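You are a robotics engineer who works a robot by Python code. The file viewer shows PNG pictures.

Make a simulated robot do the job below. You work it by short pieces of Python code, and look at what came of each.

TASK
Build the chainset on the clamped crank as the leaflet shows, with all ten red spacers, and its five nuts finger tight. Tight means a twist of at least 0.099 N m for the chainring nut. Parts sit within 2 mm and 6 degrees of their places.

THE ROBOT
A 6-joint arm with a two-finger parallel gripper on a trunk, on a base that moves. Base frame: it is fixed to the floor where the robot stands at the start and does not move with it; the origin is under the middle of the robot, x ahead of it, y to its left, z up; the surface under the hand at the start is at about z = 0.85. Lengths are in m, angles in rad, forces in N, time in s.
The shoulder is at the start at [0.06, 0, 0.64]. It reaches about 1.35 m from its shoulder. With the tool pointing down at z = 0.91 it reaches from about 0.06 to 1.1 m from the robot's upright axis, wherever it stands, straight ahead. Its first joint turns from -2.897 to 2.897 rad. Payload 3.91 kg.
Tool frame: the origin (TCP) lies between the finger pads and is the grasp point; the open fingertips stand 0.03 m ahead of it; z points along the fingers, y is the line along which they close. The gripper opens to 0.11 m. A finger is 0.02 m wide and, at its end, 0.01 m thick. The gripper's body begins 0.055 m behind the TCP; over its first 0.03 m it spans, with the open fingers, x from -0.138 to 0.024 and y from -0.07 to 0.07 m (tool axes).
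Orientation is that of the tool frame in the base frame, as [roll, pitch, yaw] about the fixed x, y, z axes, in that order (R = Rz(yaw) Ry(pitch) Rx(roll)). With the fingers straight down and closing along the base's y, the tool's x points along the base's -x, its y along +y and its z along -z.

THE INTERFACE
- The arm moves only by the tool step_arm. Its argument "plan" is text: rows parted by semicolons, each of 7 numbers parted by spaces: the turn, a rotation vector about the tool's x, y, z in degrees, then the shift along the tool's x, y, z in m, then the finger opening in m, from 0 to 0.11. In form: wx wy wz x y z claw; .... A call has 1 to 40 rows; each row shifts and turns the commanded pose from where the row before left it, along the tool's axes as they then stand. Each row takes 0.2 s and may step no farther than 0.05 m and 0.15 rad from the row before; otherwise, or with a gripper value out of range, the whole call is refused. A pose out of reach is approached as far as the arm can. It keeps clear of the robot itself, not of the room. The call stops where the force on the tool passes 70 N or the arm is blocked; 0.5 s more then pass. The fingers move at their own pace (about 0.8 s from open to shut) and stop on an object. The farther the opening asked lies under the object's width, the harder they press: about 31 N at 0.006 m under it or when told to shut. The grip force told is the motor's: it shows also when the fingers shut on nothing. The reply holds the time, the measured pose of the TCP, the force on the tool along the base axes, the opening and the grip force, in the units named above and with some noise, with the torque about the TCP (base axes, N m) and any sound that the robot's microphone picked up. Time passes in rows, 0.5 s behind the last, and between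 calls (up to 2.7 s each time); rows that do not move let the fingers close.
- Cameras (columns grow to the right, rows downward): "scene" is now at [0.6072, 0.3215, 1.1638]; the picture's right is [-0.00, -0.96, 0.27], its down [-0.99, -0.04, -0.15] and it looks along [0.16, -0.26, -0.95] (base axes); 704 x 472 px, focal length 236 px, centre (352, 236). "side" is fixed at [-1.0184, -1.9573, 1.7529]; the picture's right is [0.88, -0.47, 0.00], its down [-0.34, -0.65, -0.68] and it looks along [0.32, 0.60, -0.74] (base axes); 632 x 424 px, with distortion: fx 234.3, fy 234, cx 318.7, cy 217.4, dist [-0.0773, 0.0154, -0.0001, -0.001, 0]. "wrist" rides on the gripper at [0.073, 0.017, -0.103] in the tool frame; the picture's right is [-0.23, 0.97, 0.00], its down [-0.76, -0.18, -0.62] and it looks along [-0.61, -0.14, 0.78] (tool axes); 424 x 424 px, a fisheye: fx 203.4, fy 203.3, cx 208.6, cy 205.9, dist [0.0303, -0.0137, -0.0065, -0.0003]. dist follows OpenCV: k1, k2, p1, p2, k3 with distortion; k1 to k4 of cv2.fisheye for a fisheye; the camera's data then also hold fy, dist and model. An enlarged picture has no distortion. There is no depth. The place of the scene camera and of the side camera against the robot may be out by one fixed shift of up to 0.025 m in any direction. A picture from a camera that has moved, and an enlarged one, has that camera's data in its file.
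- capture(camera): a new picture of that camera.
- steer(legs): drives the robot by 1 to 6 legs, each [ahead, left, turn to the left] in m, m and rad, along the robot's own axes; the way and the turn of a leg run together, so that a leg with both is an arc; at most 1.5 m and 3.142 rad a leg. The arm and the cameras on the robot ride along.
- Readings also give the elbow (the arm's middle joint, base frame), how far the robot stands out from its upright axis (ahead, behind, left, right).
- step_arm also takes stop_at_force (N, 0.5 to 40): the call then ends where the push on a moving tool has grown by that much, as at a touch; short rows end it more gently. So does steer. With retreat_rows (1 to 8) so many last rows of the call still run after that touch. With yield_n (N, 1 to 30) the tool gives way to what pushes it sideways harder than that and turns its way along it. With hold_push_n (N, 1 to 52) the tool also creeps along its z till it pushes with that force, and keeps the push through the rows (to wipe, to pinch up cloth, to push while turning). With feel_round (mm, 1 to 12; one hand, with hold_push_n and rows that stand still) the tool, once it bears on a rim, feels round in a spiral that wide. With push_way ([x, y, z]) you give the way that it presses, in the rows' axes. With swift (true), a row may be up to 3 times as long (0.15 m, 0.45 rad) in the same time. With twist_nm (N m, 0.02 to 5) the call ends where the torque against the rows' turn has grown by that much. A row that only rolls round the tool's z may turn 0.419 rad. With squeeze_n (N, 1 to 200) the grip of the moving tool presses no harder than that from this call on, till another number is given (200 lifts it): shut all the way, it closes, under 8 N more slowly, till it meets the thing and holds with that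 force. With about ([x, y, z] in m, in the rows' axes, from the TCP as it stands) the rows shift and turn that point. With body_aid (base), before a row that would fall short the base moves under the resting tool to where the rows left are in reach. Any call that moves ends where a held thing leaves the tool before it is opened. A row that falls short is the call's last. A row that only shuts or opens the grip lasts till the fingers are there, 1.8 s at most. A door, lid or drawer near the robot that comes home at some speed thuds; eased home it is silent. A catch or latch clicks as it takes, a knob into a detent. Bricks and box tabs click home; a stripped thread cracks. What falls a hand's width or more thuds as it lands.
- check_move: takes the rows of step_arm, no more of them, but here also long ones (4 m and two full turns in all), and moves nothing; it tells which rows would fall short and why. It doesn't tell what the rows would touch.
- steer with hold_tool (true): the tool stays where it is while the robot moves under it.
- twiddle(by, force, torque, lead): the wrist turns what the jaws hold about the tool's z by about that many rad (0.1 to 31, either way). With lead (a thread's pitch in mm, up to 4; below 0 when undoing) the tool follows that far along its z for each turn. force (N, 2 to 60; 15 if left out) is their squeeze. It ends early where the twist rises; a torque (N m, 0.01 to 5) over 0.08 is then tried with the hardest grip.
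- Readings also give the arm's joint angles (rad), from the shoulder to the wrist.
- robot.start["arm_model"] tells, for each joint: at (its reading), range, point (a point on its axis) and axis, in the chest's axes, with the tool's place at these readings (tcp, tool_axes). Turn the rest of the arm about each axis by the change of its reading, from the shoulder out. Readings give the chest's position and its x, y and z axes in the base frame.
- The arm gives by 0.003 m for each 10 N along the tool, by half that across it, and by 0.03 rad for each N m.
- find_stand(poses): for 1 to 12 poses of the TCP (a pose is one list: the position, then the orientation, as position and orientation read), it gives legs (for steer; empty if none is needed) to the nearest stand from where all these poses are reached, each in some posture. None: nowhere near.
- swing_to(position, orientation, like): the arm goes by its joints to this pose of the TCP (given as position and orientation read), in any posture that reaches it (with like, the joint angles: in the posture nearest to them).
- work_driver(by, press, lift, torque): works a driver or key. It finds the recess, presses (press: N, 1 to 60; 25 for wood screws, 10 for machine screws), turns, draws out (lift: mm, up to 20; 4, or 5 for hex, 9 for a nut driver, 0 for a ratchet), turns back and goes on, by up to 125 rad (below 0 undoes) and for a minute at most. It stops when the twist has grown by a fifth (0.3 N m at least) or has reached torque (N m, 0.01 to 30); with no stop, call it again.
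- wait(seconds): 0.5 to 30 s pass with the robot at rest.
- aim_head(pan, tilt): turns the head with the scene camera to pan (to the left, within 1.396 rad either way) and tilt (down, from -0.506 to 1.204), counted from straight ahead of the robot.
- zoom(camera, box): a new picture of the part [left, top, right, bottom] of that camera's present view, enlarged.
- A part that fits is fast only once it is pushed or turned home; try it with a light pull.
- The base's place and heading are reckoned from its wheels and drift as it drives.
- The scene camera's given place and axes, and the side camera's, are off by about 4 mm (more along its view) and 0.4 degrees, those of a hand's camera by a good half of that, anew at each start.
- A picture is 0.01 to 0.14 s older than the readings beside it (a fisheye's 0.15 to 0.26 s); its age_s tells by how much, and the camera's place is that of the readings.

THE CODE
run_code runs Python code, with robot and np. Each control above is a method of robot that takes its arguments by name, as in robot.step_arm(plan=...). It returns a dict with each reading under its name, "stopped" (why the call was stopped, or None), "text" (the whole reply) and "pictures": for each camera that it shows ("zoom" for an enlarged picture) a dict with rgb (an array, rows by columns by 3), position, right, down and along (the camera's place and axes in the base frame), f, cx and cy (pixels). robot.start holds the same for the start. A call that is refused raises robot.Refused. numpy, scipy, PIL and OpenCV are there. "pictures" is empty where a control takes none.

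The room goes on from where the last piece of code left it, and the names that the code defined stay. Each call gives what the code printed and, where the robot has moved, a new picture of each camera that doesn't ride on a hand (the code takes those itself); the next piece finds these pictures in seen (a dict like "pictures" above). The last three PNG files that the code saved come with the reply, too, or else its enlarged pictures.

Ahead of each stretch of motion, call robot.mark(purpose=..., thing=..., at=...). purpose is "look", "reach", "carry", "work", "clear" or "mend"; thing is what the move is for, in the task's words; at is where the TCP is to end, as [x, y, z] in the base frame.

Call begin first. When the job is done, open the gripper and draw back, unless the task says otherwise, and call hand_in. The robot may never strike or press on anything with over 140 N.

Request:
begin()

```text
The code runs in /workdir/runs/start0.
time: 0.0
position: [0.4802, 0.3509, 1.1411]
orientation: [3.14, 0.0, 3.141]
ft_force: [0.2, 0.4, -0.7]
wrist_torque: [0.01, 0.0, 0.01]
finger_gap: 0.1101
grip_force: 0.0
joint angles: [-0.698, -0.068, 0.0, 1.515, 0.0, 1.691, 0.698]
elbow: [0.0649, 0.0017, 1.2327]
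robot x, y, heading: [-0.0003, 0.003, -0.0]
stands out: [0.619, 0.305, 0.421, 0.305]
chest position: [0.0606, 0.0019, 0.6391]
chest axes: [[1.0, 0.0, -0.0023], [0.0, 1.0, -0.0011], [0.0023, 0.0011, 1.0]]
head pan, tilt: [-0.271, -0.157]
at 0 s; pictures: scene, side
```

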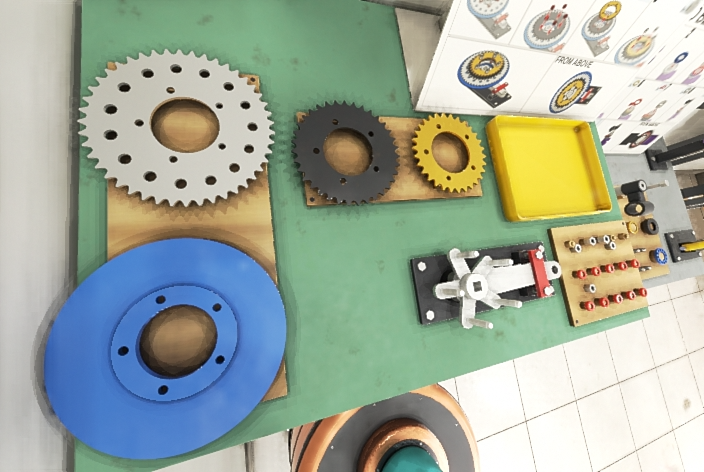

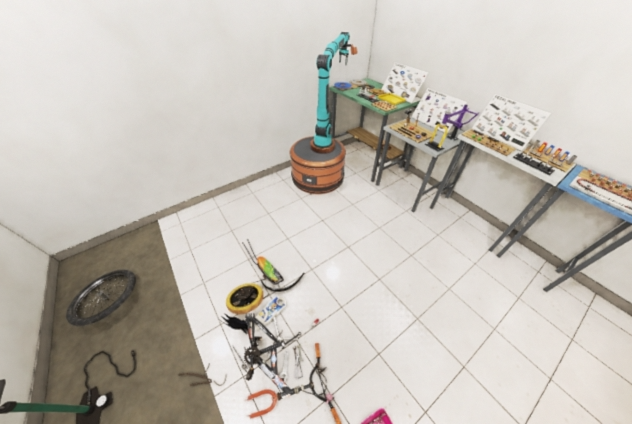

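```python
import json
s=robot.start
for k,v in s.items():
    if k!='pictures': print(k, v)
for k,p in s['pictures'].items():
    print(k,{a:(b if a!='rgb' else b.shape) for a,b in p.items()})
from PIL import Image
def save(p,name): Image.fromarray(p['rgb'] if isinstance(p,dict) else p).save(name)
w=robot.capture(camera='wrist'); print(w['text'])
save(w['pictures']['wrist'],'w.png')
z=robot.zoom(camera='scene',box=[410,0,704,160]); print(z['text']); save(z['pictures']['zoom'],'z1.png')
z=robot.zoom(camera='side',box=[300,20,480,160]); print(z['text']); save(z['pictures']['zoom'],'z2.png')
```

```text
stopped None
text time: 0.0
position: [0.4802, 0.3509, 1.1411]
orientation: [3.14, 0.0, 3.141]
ft_force: [0.2, 0.4, -0.7]
wrist_torque: [0.01, 0.0, 0.01]
finger_gap: 0.1101
grip_force: 0.0
joint angles: [-0.698, -0.068, 0.0, 1.515, 0.0, 1.691, 0.698]
elbow: [0.0649, 0.0017, 1.2327]
robot x, y, heading: [-0.0003, 0.003, -0.0]
stands out: [0.619, 0.305, 0.421, 0.305]
chest position: [0.0606, 0.0019, 0.6391]
chest axes: [[1.0, 0.0, -0.0023], [0.0, 1.0, -0.0011], [0.0023, 0.0011, 1.0]]
head pan, tilt: [-0.271, -0.157]
time 0.0
position [0.4802, 0.3509, 1.1411]
orientation [3.14, 0.0, 3.141]
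ft_force [0.2, 0.4, -0.7]
wrist_torque [0.01, 0.0, 0.01]
finger_gap 0.1101
grip_force 0.0
joint angles [-0.698, -0.068, 0.0, 1.515, 0.0, 1.691, 0.698]
elbow [0.0649, 0.0017, 1.2327]
robot x, y, heading [-0.0003, 0.003, -0.0]
stands out [0.619, 0.305, 0.421, 0.305]
chest position [0.0606, 0.0019, 0.6391]
chest axes [[1.0, 0.0, -0.0023], [0.0, 1.0, -0.0011], [0.0023, 0.0011, 1.0]]
head pan, tilt [-0.271, -0.157]
arm_model {'at': [-0.69831, -0.06754, 0.0, 1.51495, 0.00052, 1.69053, 0.69866], 'range': [[-2.86234, 2.86234], [-1.46608, 2.05949], [0.0, 0.0], [0.03491, 2.56563], [-2.86234, 2.86234], [-2.00713, 2.00713], [-3.00197, 3.00197]], 'point': [[-0.0011, -0.0005, -0.1493], [-0.0014, -0.0007, 0.0007], [-0.011, -0.0086, 0.1781], [0.0019, 0.0026, 0.5952], [0.1305, 0.1106, 0.6631], [0.4133, 0.3479, 0.7097], [0.4136, 0.3482, 0.6397]], 'axis': [[0.0023, 0.0011, -1.0], [-0.6429, 0.766, -0.0006], [0.0, 0.0, 0.0], [-0.6429, 0.766, -0.0006], [0.7599, 0.6378, 0.1254], [-0.6429, 0.7659, 0.0], [0.0046, 0.0038, -1.0]], 'slides': [False, False, False, False, False, False, False], 'tcp': [0.4142, 0.3487, 0.5047], 'tool_axes': [[-1.0, 0.0003, -0.0046], [0.0003, 1.0, 0.0038], [0.0046, 0.0038, -1.0]]}
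scene {'position': array([0.6072, 0.3215, 1.1638]), 'right': array([-3.000e-04, -9.641e-01,  2.654e-01]), 'down': array([-0.9878, -0.0411, -0.1504]), 'along': array([ 0.1559, -0.2622, -0.9523]), 'f': 235.9, 'cx': 352.0, 'cy': 236.0, 'age_s': 0.097, 'rgb': (472, 704, 3)}
wrist {'position': array([0.4071, 0.3681, 1.2431]), 'right': array([0.2263, 0.9741, 0.0028]), 'down': array([ 0.761 , -0.1786,  0.6238]), 'along': array([ 0.608 , -0.139 , -0.7817]), 'f': 203.4, 'cx': 208.6, 'cy': 205.9, 'fy': 203.3, 'dist': array([ 0.0303, -0.0137, -0.0065, -0.0003]), 'model': 'fisheye', 'age_s': 0.174, 'rgb': (424, 424, 3)}
side {'position': array([-1.0184, -1.9573,  1.7529]), 'right': array([ 0.8843, -0.467 ,  0.    ]), 'down': array([-0.344 , -0.6513, -0.6764]), 'along': array([ 0.3159,  0.5981, -0.7365]), 'f': 234.3, 'cx': 318.7, 'cy': 217.4, 'fy': 234.0, 'dist': array([-0.0773,  0.0154, -0.0001, -0.001 ,  0.    ]), 'model': 'radial', 'age_s': 0.067, 'rgb': (424, 632, 3)}
taken
2.39 times; it has an f, cx and cy of its own
2.69 times; it has an f, cx and cy of its own
at 0 s; pictures: w.png, z1.png, z2.png
```

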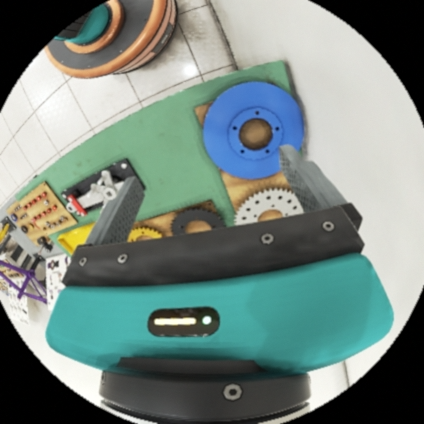

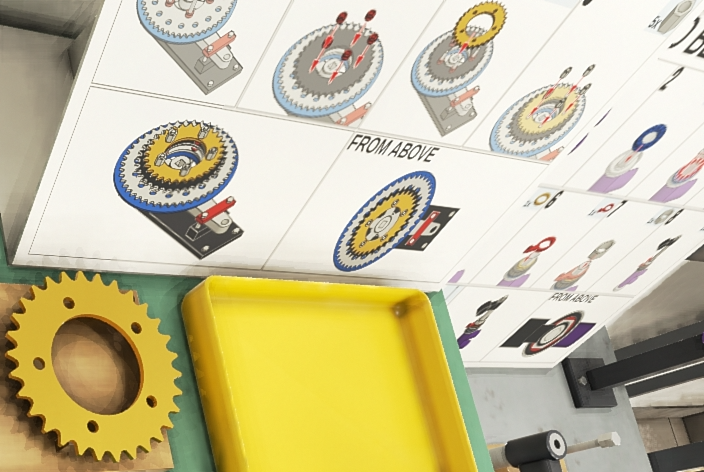

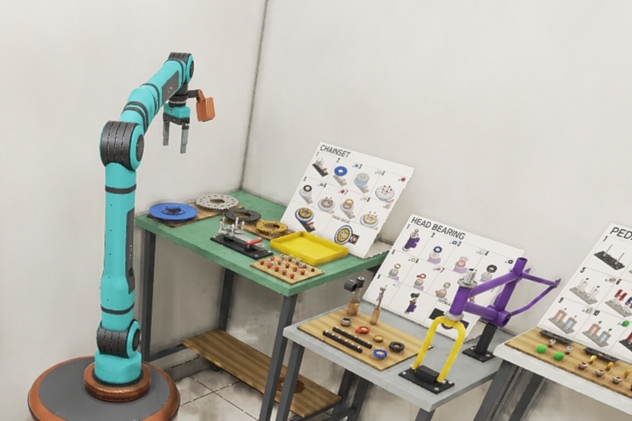

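```python
def Z(cam,box,name,scale=1):
    z=robot.zoom(camera=cam,box=box); p=z['pictures']['zoom']
    im=Image.fromarray(p['rgb'])
    if scale!=1: im=im.resize((int(im.width*scale),int(im.height*scale)),Image.LANCZOS)
    im.save(name); return p
p=Z('side',[376,58,436,98],'z1.png',2)
p=Z('scene',[400,230,580,350],'z2.png',1.5)
p=Z('scene',[530,205,704,335],'z3.png',1.5)
```

```text
at 0 s; pictures: z1.png, z2.png, z3.png
```

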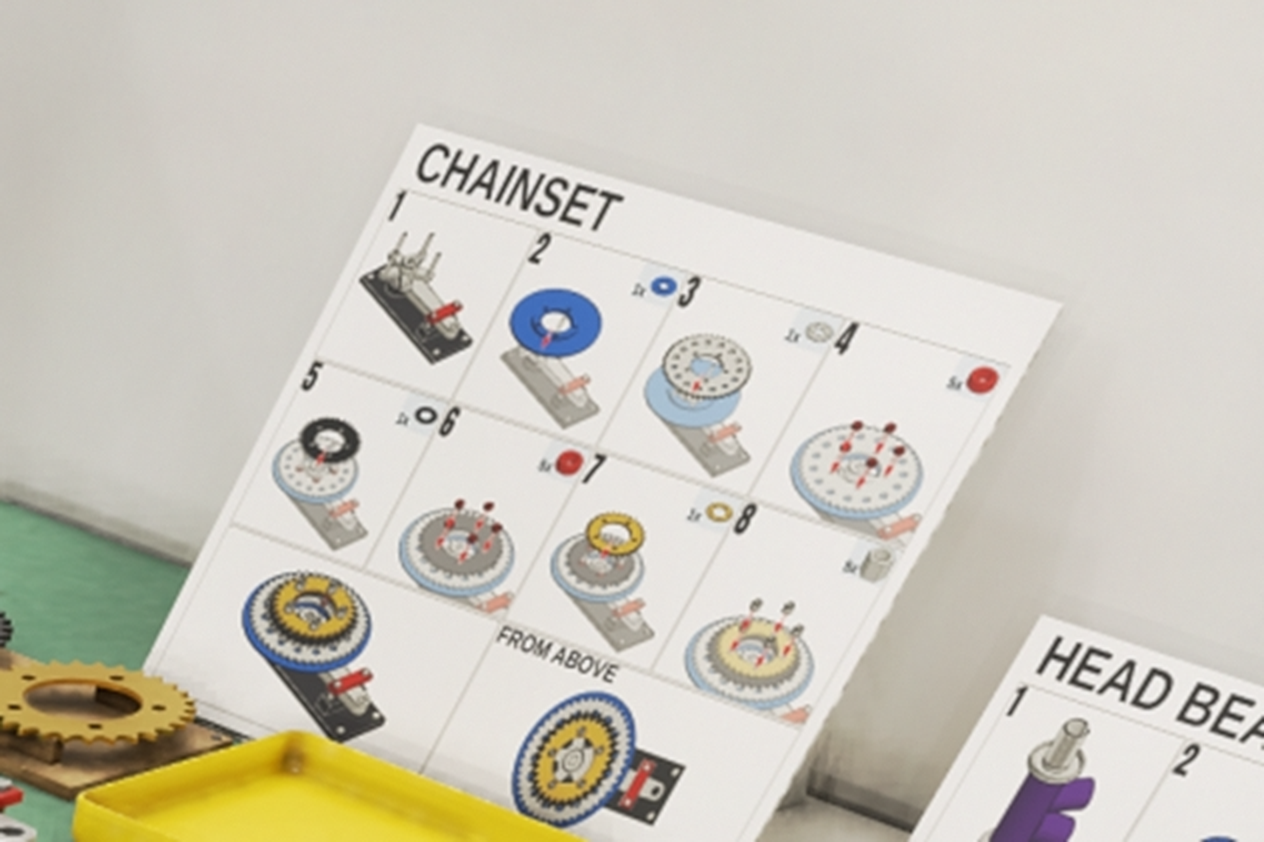

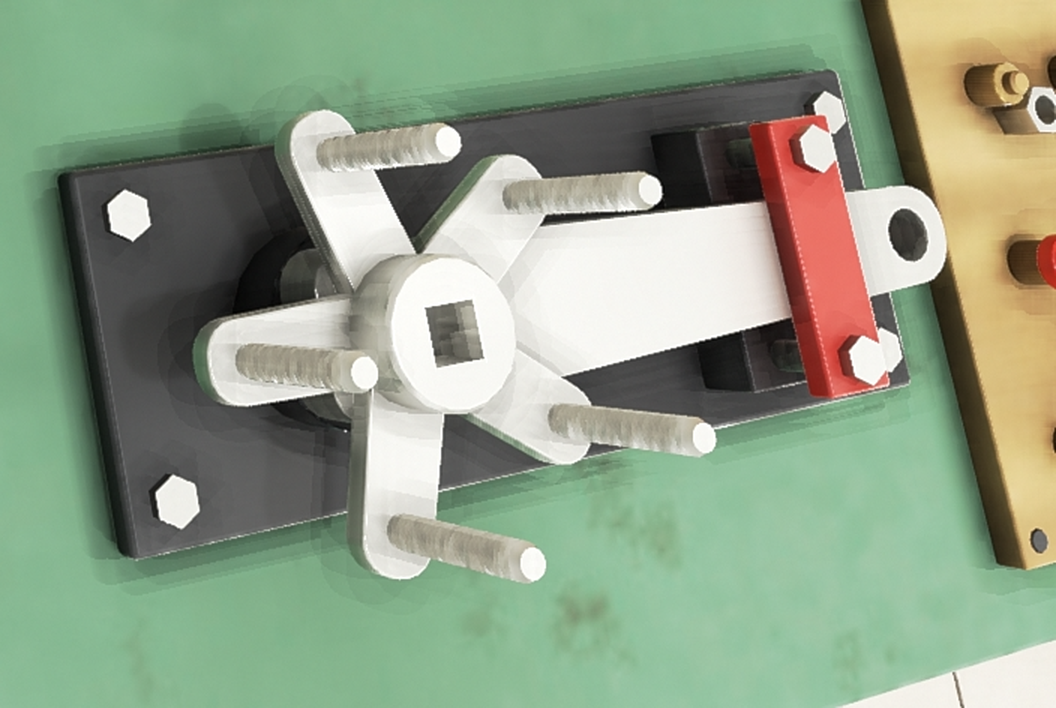

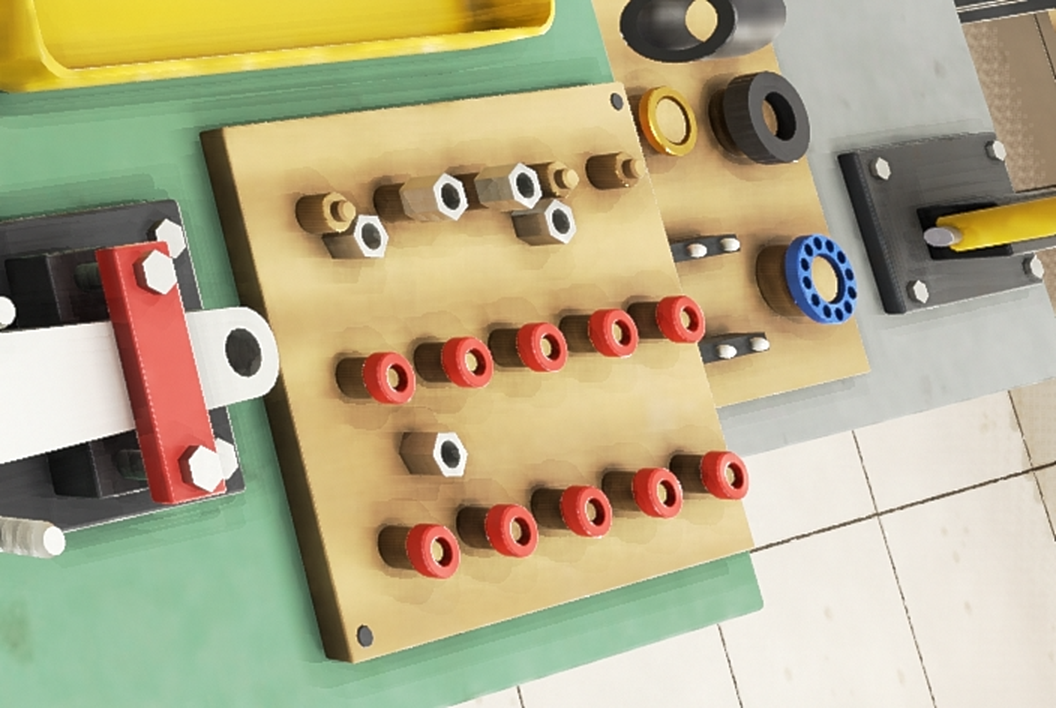

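```python
p=Z('side',[325,25,375,75],'z1.png',2)
p=Z('scene',[555,215,655,282],'z2.png',1.5)
p=Z('side',[335,70,425,115],'z3.png',2)
```

```text
at 0 s; pictures: z1.png, z2.png, z3.png
```

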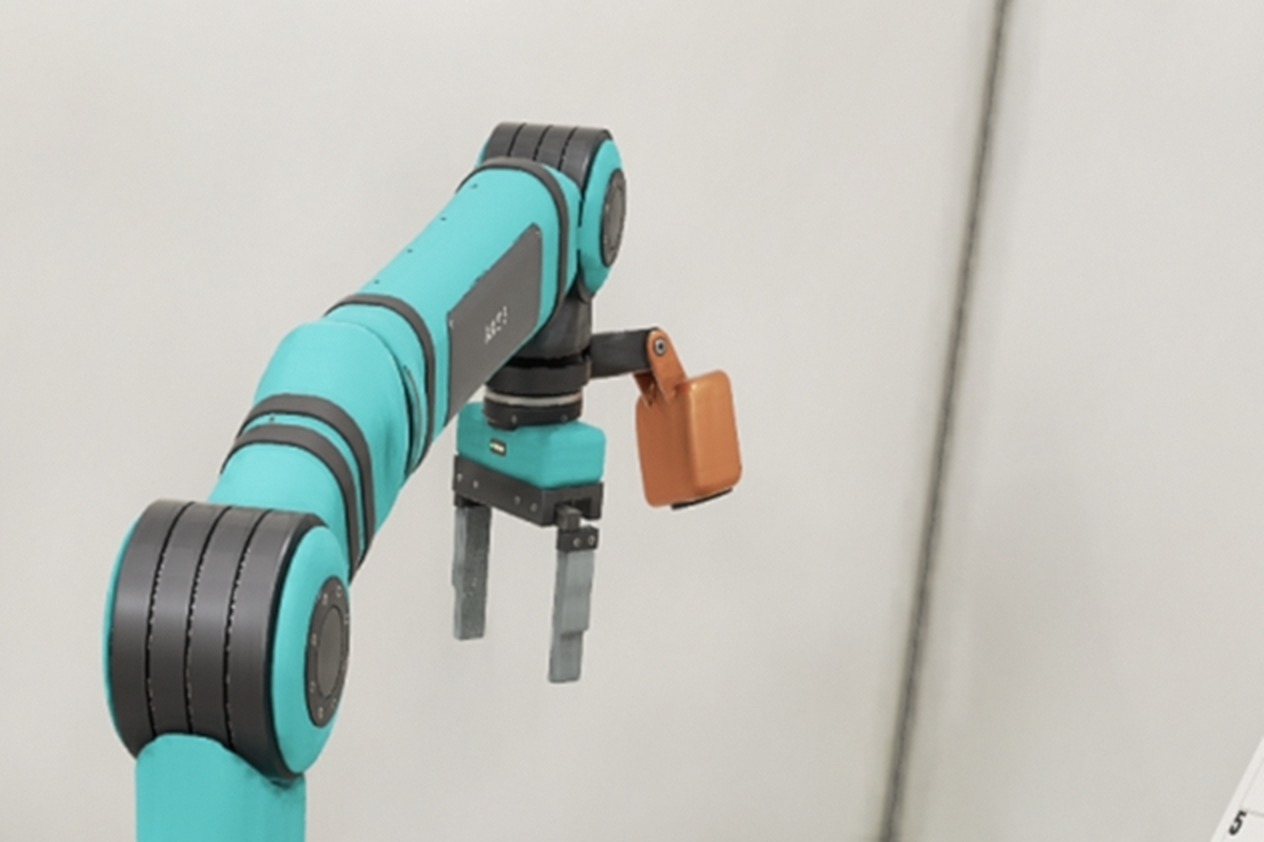

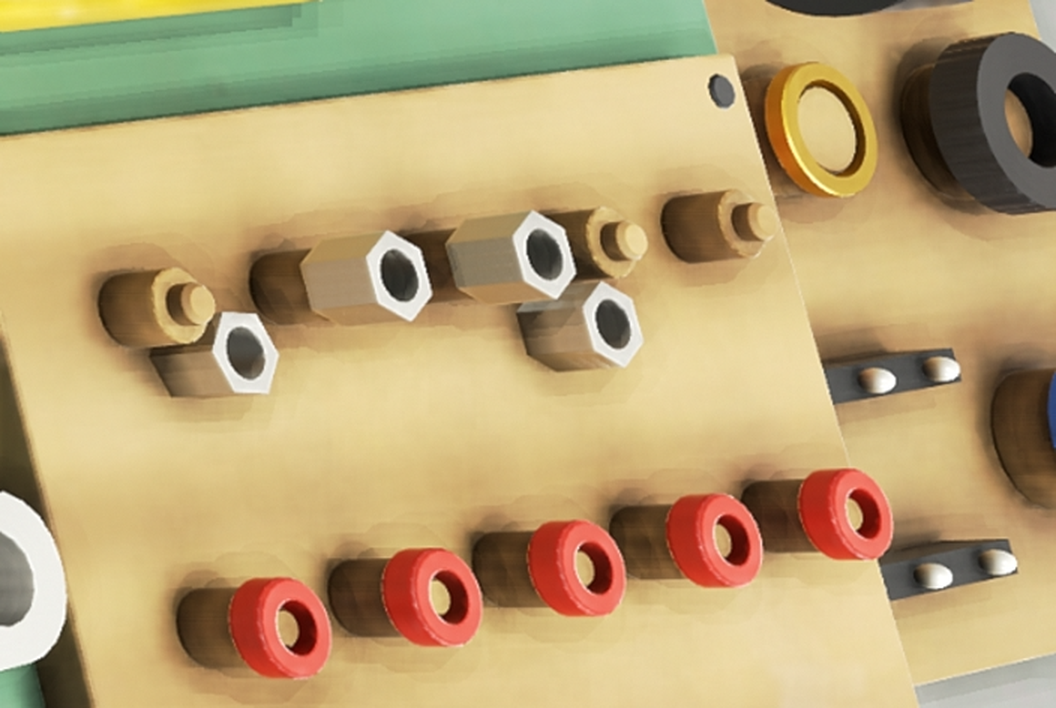

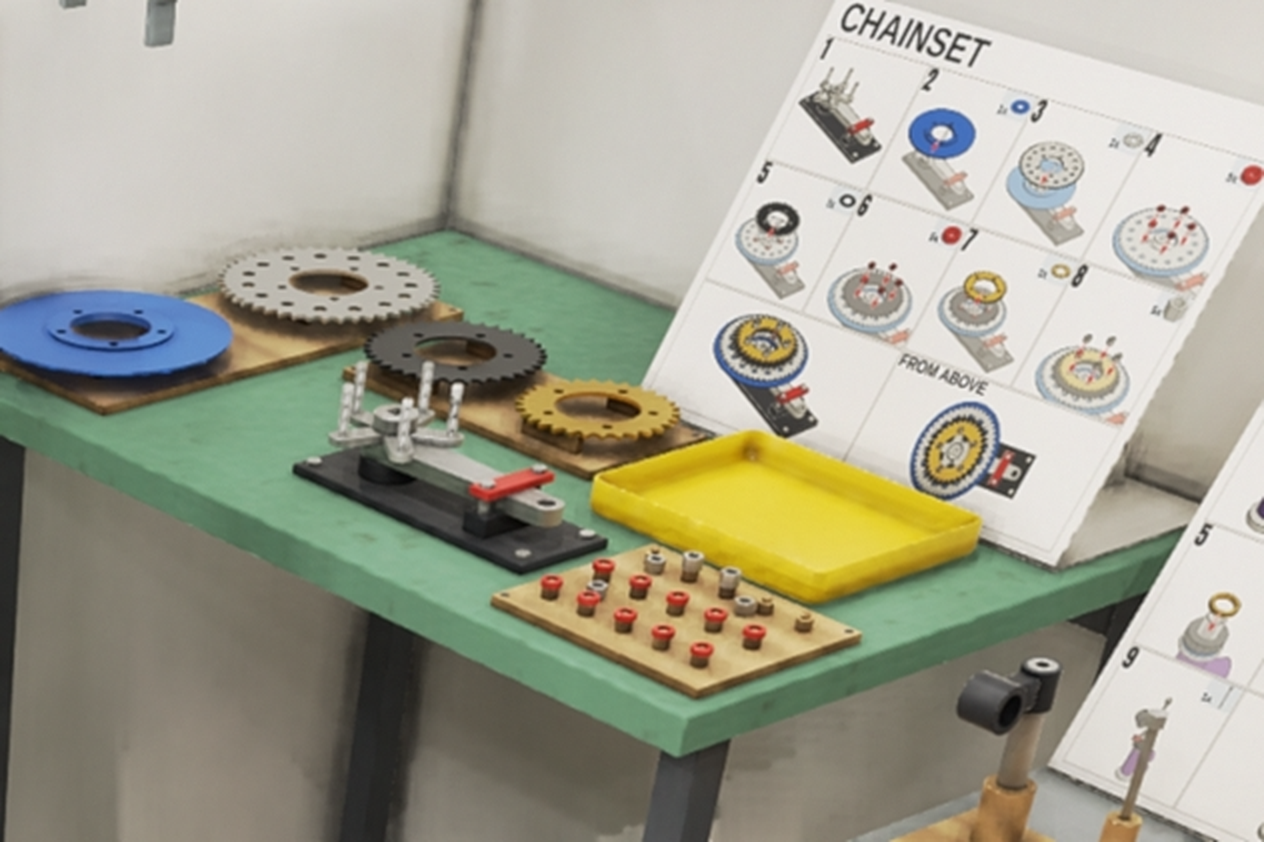

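```python
import pickle, cv2, os
from scipy.spatial.transform import Rotation as Rot
from scipy.optimize import least_squares
np.set_printoptions(precision=4,suppress=True,linewidth=160)
DB={}
def Z(cam,box,name,scale=1,key=None):
    z=robot.zoom(camera=cam,box=[float(b) for b in box]); p=z['pictures']['zoom']
    p['cam']=cam; p['box']=box
    im=Image.fromarray(p['rgb'])
    if scale!=1: im=im.resize((int(im.width*scale),int(im.height*scale)),Image.LANCZOS)
    if name: im.save(name)
    if key: DB[key]=p
    p['reply']={k:v for k,v in z.items() if k!='pictures'}
    return p
p=Z('scene',[90,265,260,420],'z1.png',1.5,'s0_blue')
print({a:(b if a!='rgb' else b.shape) for a,b in p.items()})
p=Z('wrist',[220,95,292,167],'z2.png',2,'w0_blue')
print({a:(b if a!='rgb' else b.shape) for a,b in p.items()})
p=Z('wrist',[65,150,145,230],'z3.png',2,'w0_crank')
```

```text
{'position': array([0.6072, 0.3215, 1.1638]), 'right': array([-0.0003, -0.9641,  0.2654]), 'down': array([-0.9878, -0.0411, -0.1504]), 'along': array([ 0.1559, -0.2622, -0.9523]), 'f': 718.4, 'cx': 891.0, 'cy': -88.3, 'age_s': 0.097, 'rgb': (472, 704, 3), 'cam': 'scene', 'box': [90, 265, 260, 420], 'reply': {'stopped': None, 'text': '3.05 times; it has an f, cx and cy of its own', '3.05 times; it has an f, cx and cy of its own': ''}}
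{'position': array([0.4071, 0.3681, 1.2431]), 'right': array([0.2263, 0.9741, 0.0028]), 'down': array([ 0.761 , -0.1786,  0.6238]), 'along': array([ 0.608 , -0.139 , -0.7817]), 'f': 949.4, 'cx': -43.6, 'cy': 607.7, 'age_s': 0.174, 'rgb': (424, 424, 3), 'cam': 'wrist', 'box': [220, 95, 292, 167], 'reply': {'stopped': None, 'text': '4.67 times; it has an f, cx and cy of its own', '4.67 times; it has an f, cx and cy of its own': ''}}
at 0 s; pictures: z1.png, z2.png, z3.png
```

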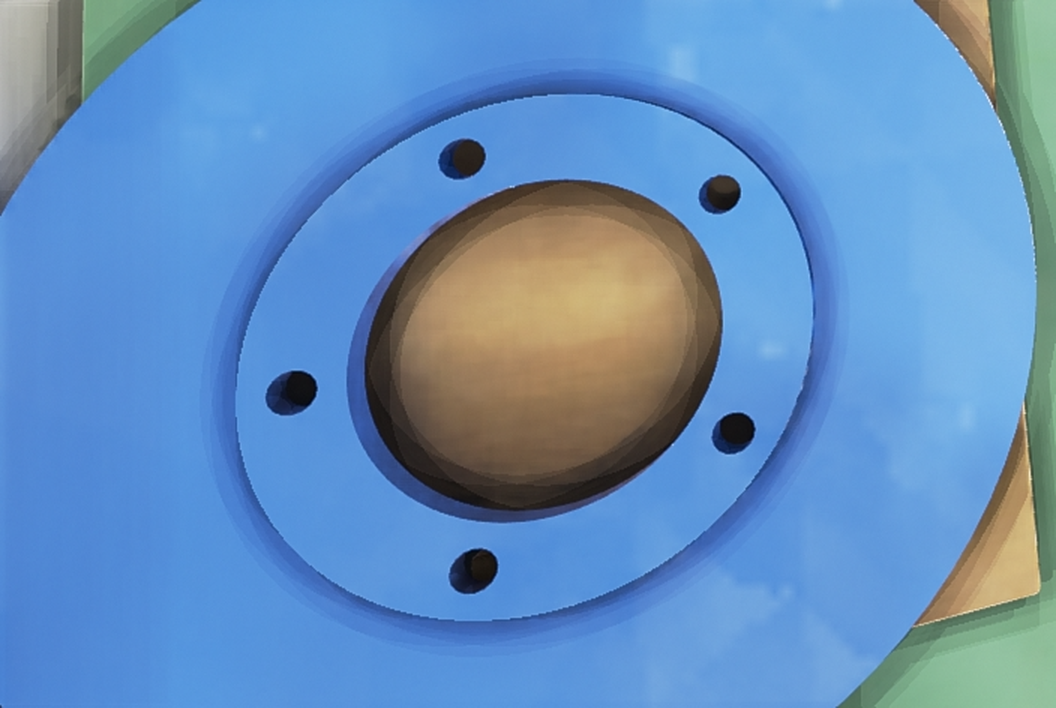

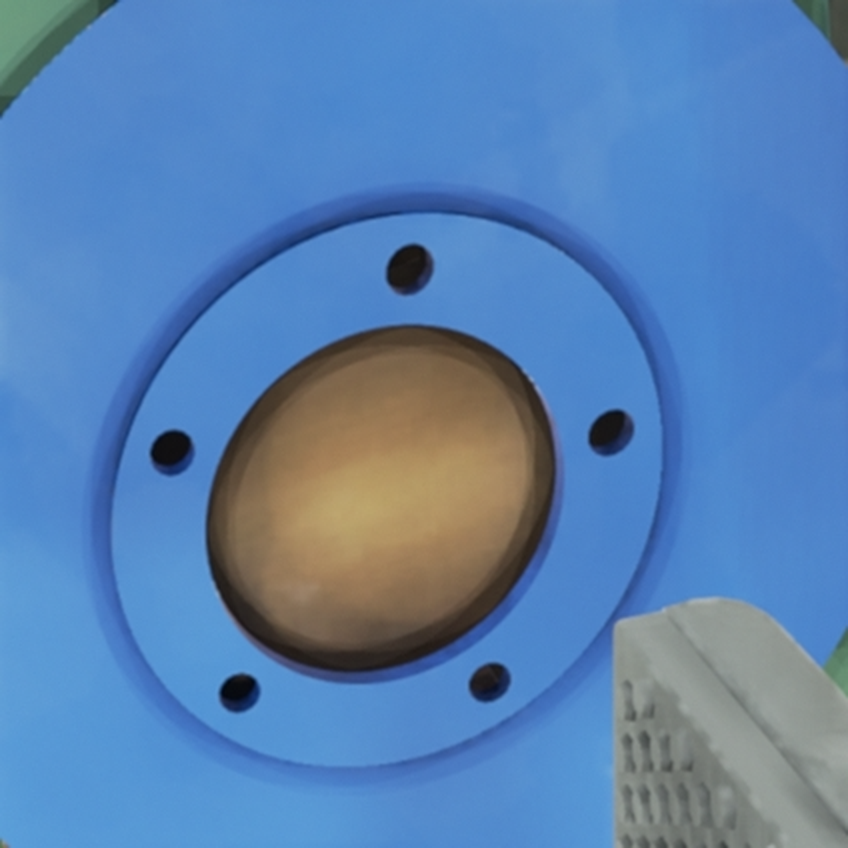

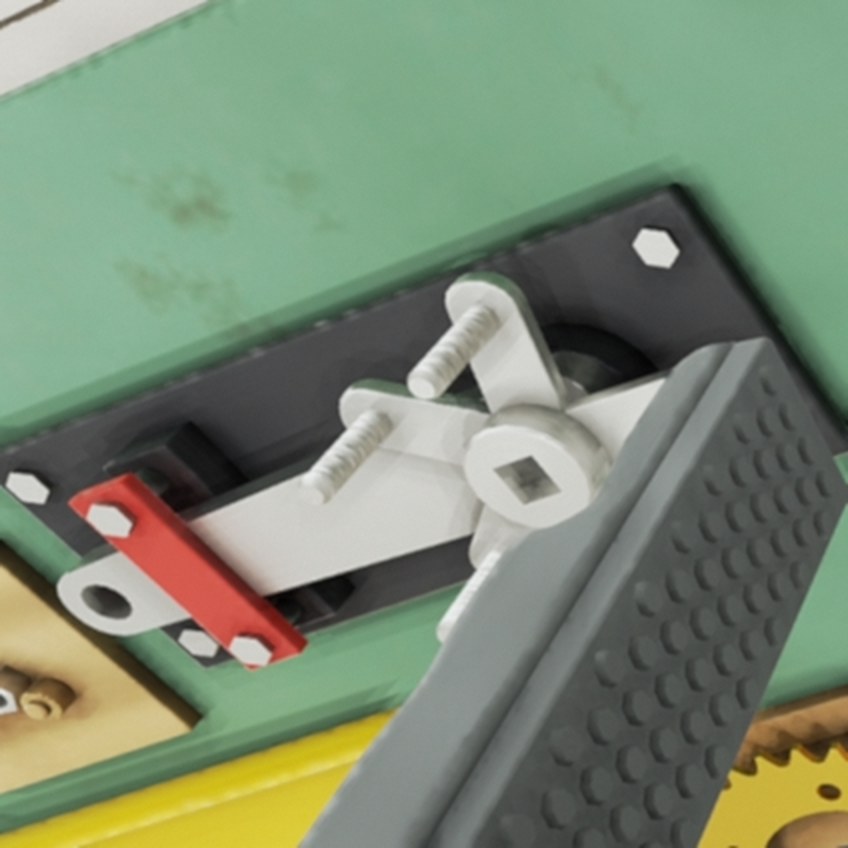

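```python
def ray(p,u,v,s=1):
    # u,v in the picture scaled by s
    u=(u+0.5)/s-0.5 if s!=1 else u; v=(v+0.5)/s-0.5 if s!=1 else v
    d=p['along']+p['right']*(u-p['cx'])/p['f']+p['down']*(v-p['cy'])/p.get('fy',p['f'])
    return np.array(p['position'],float), d/np.linalg.norm(d)
def tri(rays):
    A=np.zeros((3,3));b=np.zeros(3)
    for o,d in rays:
        M=np.eye(3)-np.outer(d,d);A+=M;b+=M@o
    X=np.linalg.solve(A,b)
    return X,[float(np.linalg.norm(np.cross(X-o,d))) for o,d in rays]
def onz(r,z):
    o,d=r; return o+d*(z-o[2])/d[2]
Z('scene',[400,230,580,350],None,1,'s0_crank')
sb=[(462,158),(719,194),(733,433),(473,571),(291,393)]
wb=[(490,682),(239,692),(172,452),(410,269),(611,432)]
P=[]
for a,b in zip(sb,wb):
    X,e=tri([ray(DB['s0_blue'],*a,1.5),ray(DB['w0_blue'],*b,2)]);P.append(X);print(X,np.round(e,4))
P=np.array(P);print(P.mean(0),np.linalg.norm(P-P.mean(0),axis=1))
sc=[(176,501),(532,564),(703,437),(862,358),(815,148),(455,334)]
wc=[(656,247),(423,384),(317,488),(108,520),(249,649),(530,478)]
for a,b in zip(sc,wc):
    X,e=tri([ray(DB['s0_crank'],*a,1.5),ray(DB['w0_crank'],*b,2)]);print(X,np.round(e,4))
```

```text
[0.5821 0.4444 0.8789] [0.0027 0.0027]
[0.5727 0.3941 0.8789] [0.0037 0.0037]
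[0.5219 0.3868 0.8831] [0.0043 0.0043]
[0.5001 0.4318 0.8853] [0.0035 0.0035]
[0.5366 0.4671 0.8832] [0.0025 0.0025]
[0.5427 0.4248 0.8819] [0.0441 0.043  0.0434 0.0432 0.0427]
[0.551  0.1399 0.8696] [0.0081 0.0081]
[0.5478 0.1063 0.9338] [0.0089 0.0089]
[0.5693 0.0632 0.9344] [0.0096 0.0096]
[ 0.5809 -0.0266  0.9035] [0.0084 0.0084]
[ 0.6307 -0.0193  0.904 ] [0.0084 0.0084]
[0.5893 0.0991 0.9119] [0.0088 0.0088]
at 0 s; pictures: 014_zoom.png
```

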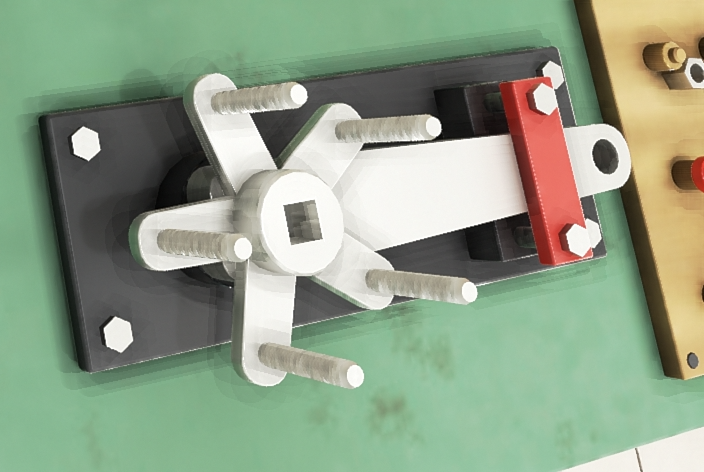

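```python
p=Z('scene',[70,42,290,212],'z1.png',1.5,'s0_silver')
p=Z('scene',[285,85,495,220],'z2.png',1.5,'s0_bg')
p=Z('side',[335,76,395,100],'z3.png',2,'side0')
Z('scene',[530,205,704,335],None,1,'s0_board');
DB['s0']=robot.start['pictures']['scene']; DB['w0']=robot.start['pictures']['wrist']
```

```text
at 0 s; pictures: z1.png, z2.png, z3.png
```

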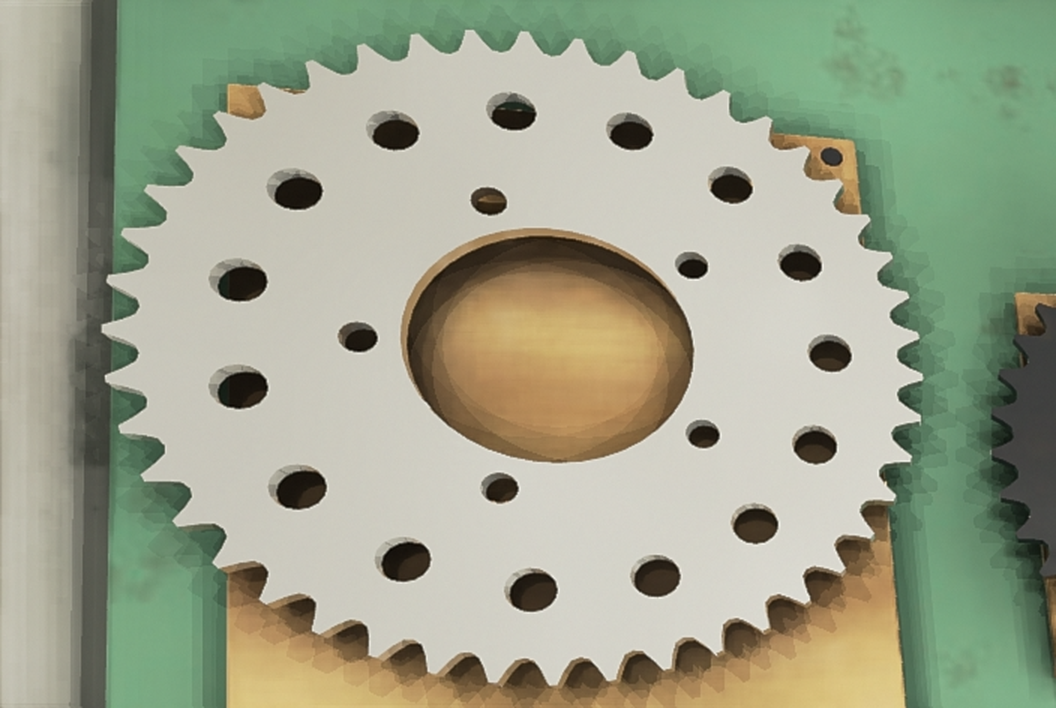

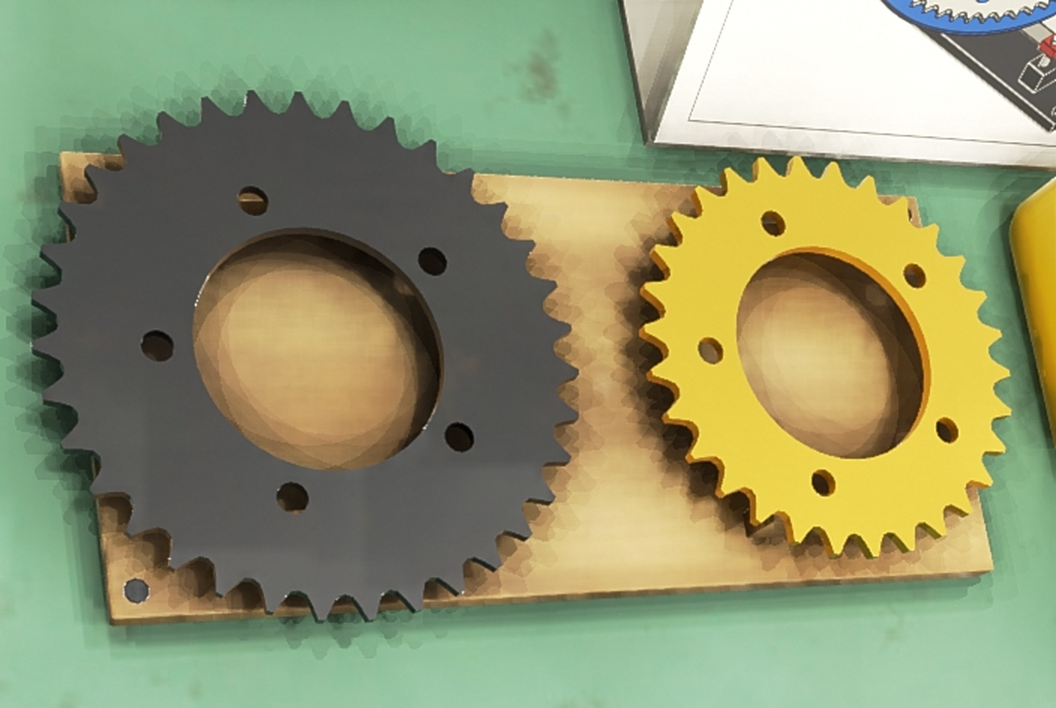

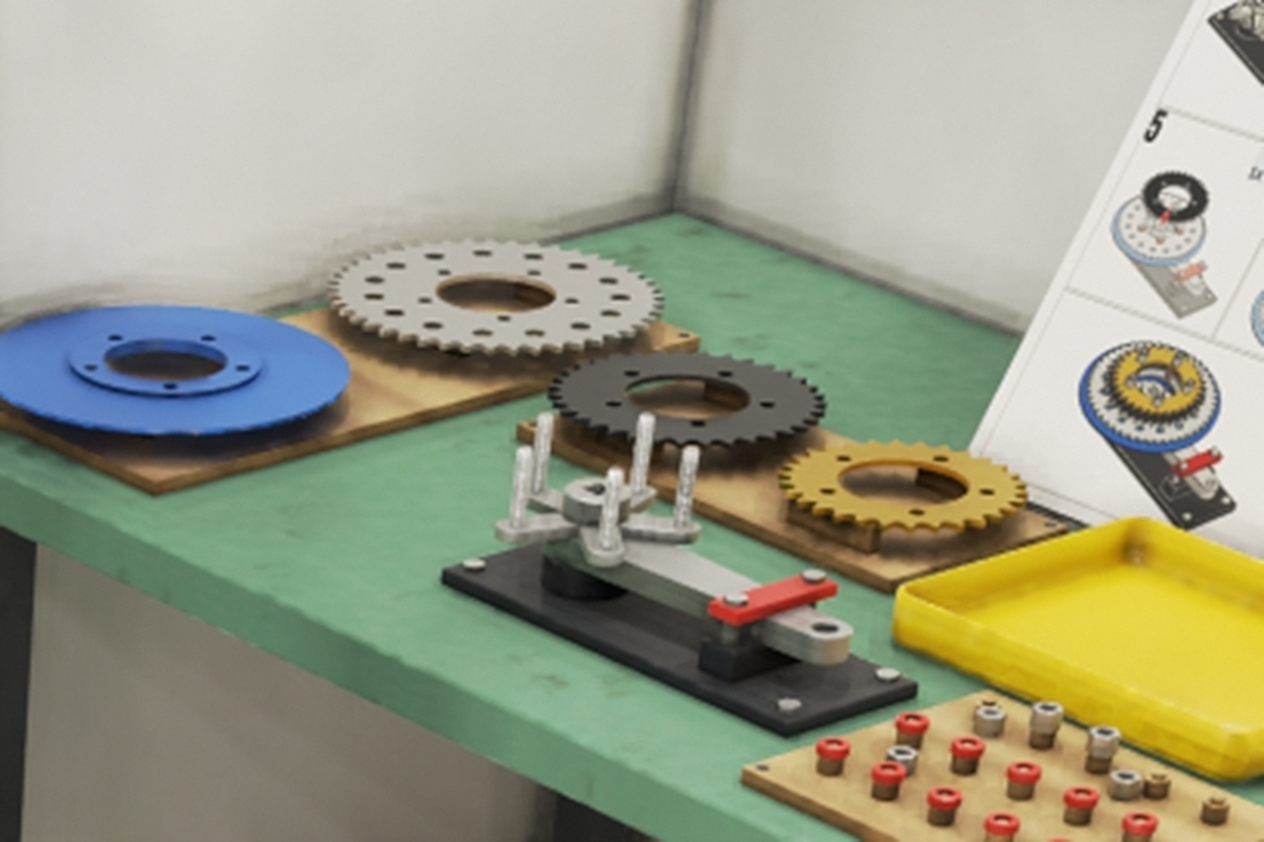

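```python
robot.mark(purpose='look',thing='the fingers and the parts under the hand',at=[0.4802,0.3509,1.1411])
r=robot.aim_head(pan=0.0,tilt=0.5)
print(r['text'])
for k,p in r['pictures'].items(): print(k,{a:(b if a!='rgb' else b.shape) for a,b in p.items()})
```

```text
time: 1.4
position: [0.4804, 0.3511, 1.1407]
orientation: [-3.141, -0.002, 3.141]
ft_force: [-0.7, -0.5, 0.2]
wrist_torque: [-0.01, -0.03, 0.02]
finger_gap: 0.1101
grip_force: 0.1
joint angles: [-0.698, -0.066, 0.0, 1.515, 0.0, 1.691, 0.698]
elbow: [0.0649, 0.0017, 1.2327]
robot x, y, heading: [-0.0003, 0.003, -0.0]
stands out: [0.591, 0.305, 0.421, 0.305]
chest position: [0.0606, 0.0019, 0.6391]
chest axes: [[1.0, 0.0, -0.0023], [0.0, 1.0, -0.0011], [0.0023, 0.0011, 1.0]]
head pan, tilt: [0.002, 0.499]
at 1 s; pictures: scene, side
```

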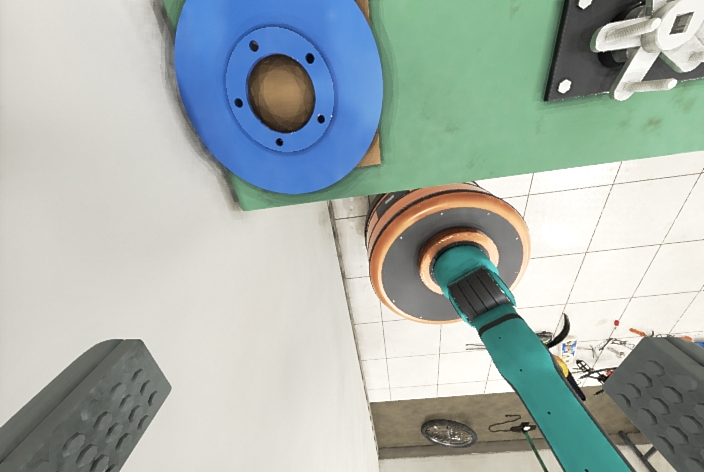

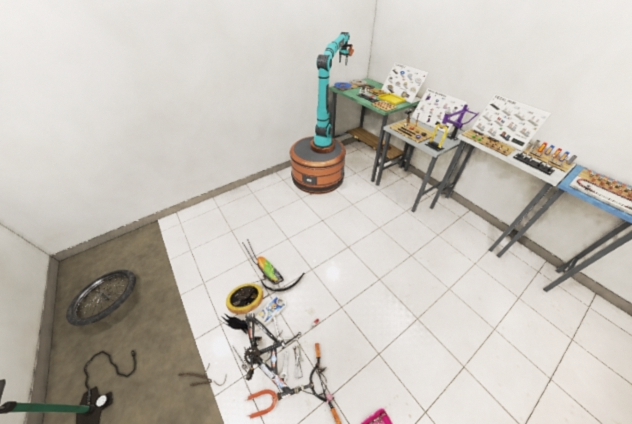

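```python
p=seen['scene']; print({a:(b if a!='rgb' else b.shape) for a,b in p.items()})
DB['s1']=p
p=Z('scene',[0,320,220,472],'z1.png',1.5,'s1_fl')
p=Z('scene',[584,320,704,472],'z2.png',1.5,'s1_fr')
p=Z('side',[325,25,375,75],'z3.png',2)
Z('scene',[215,15,345,165],None,1,'s1_blue');
Z('scene',[535,0,704,115],None,1,'s1_crank');
Z('wrist',[220,95,292,167],None,1,'w1_blue');
Z('wrist',[65,150,145,230],None,1,'w1_crank');
```

```text
{'position': array([0.5308, 0.3515, 1.1564]), 'right': array([-0.0003, -1.    , -0.0021]), 'down': array([-0.8774, -0.0007,  0.4798]), 'along': array([-0.4798,  0.002 , -0.8774]), 'f': 235.9, 'cx': 352.0, 'cy': 236.0, 'age_s': 0.098, 'rgb': (472, 704, 3)}
at 1 s; pictures: z1.png, z2.png, z3.png
```

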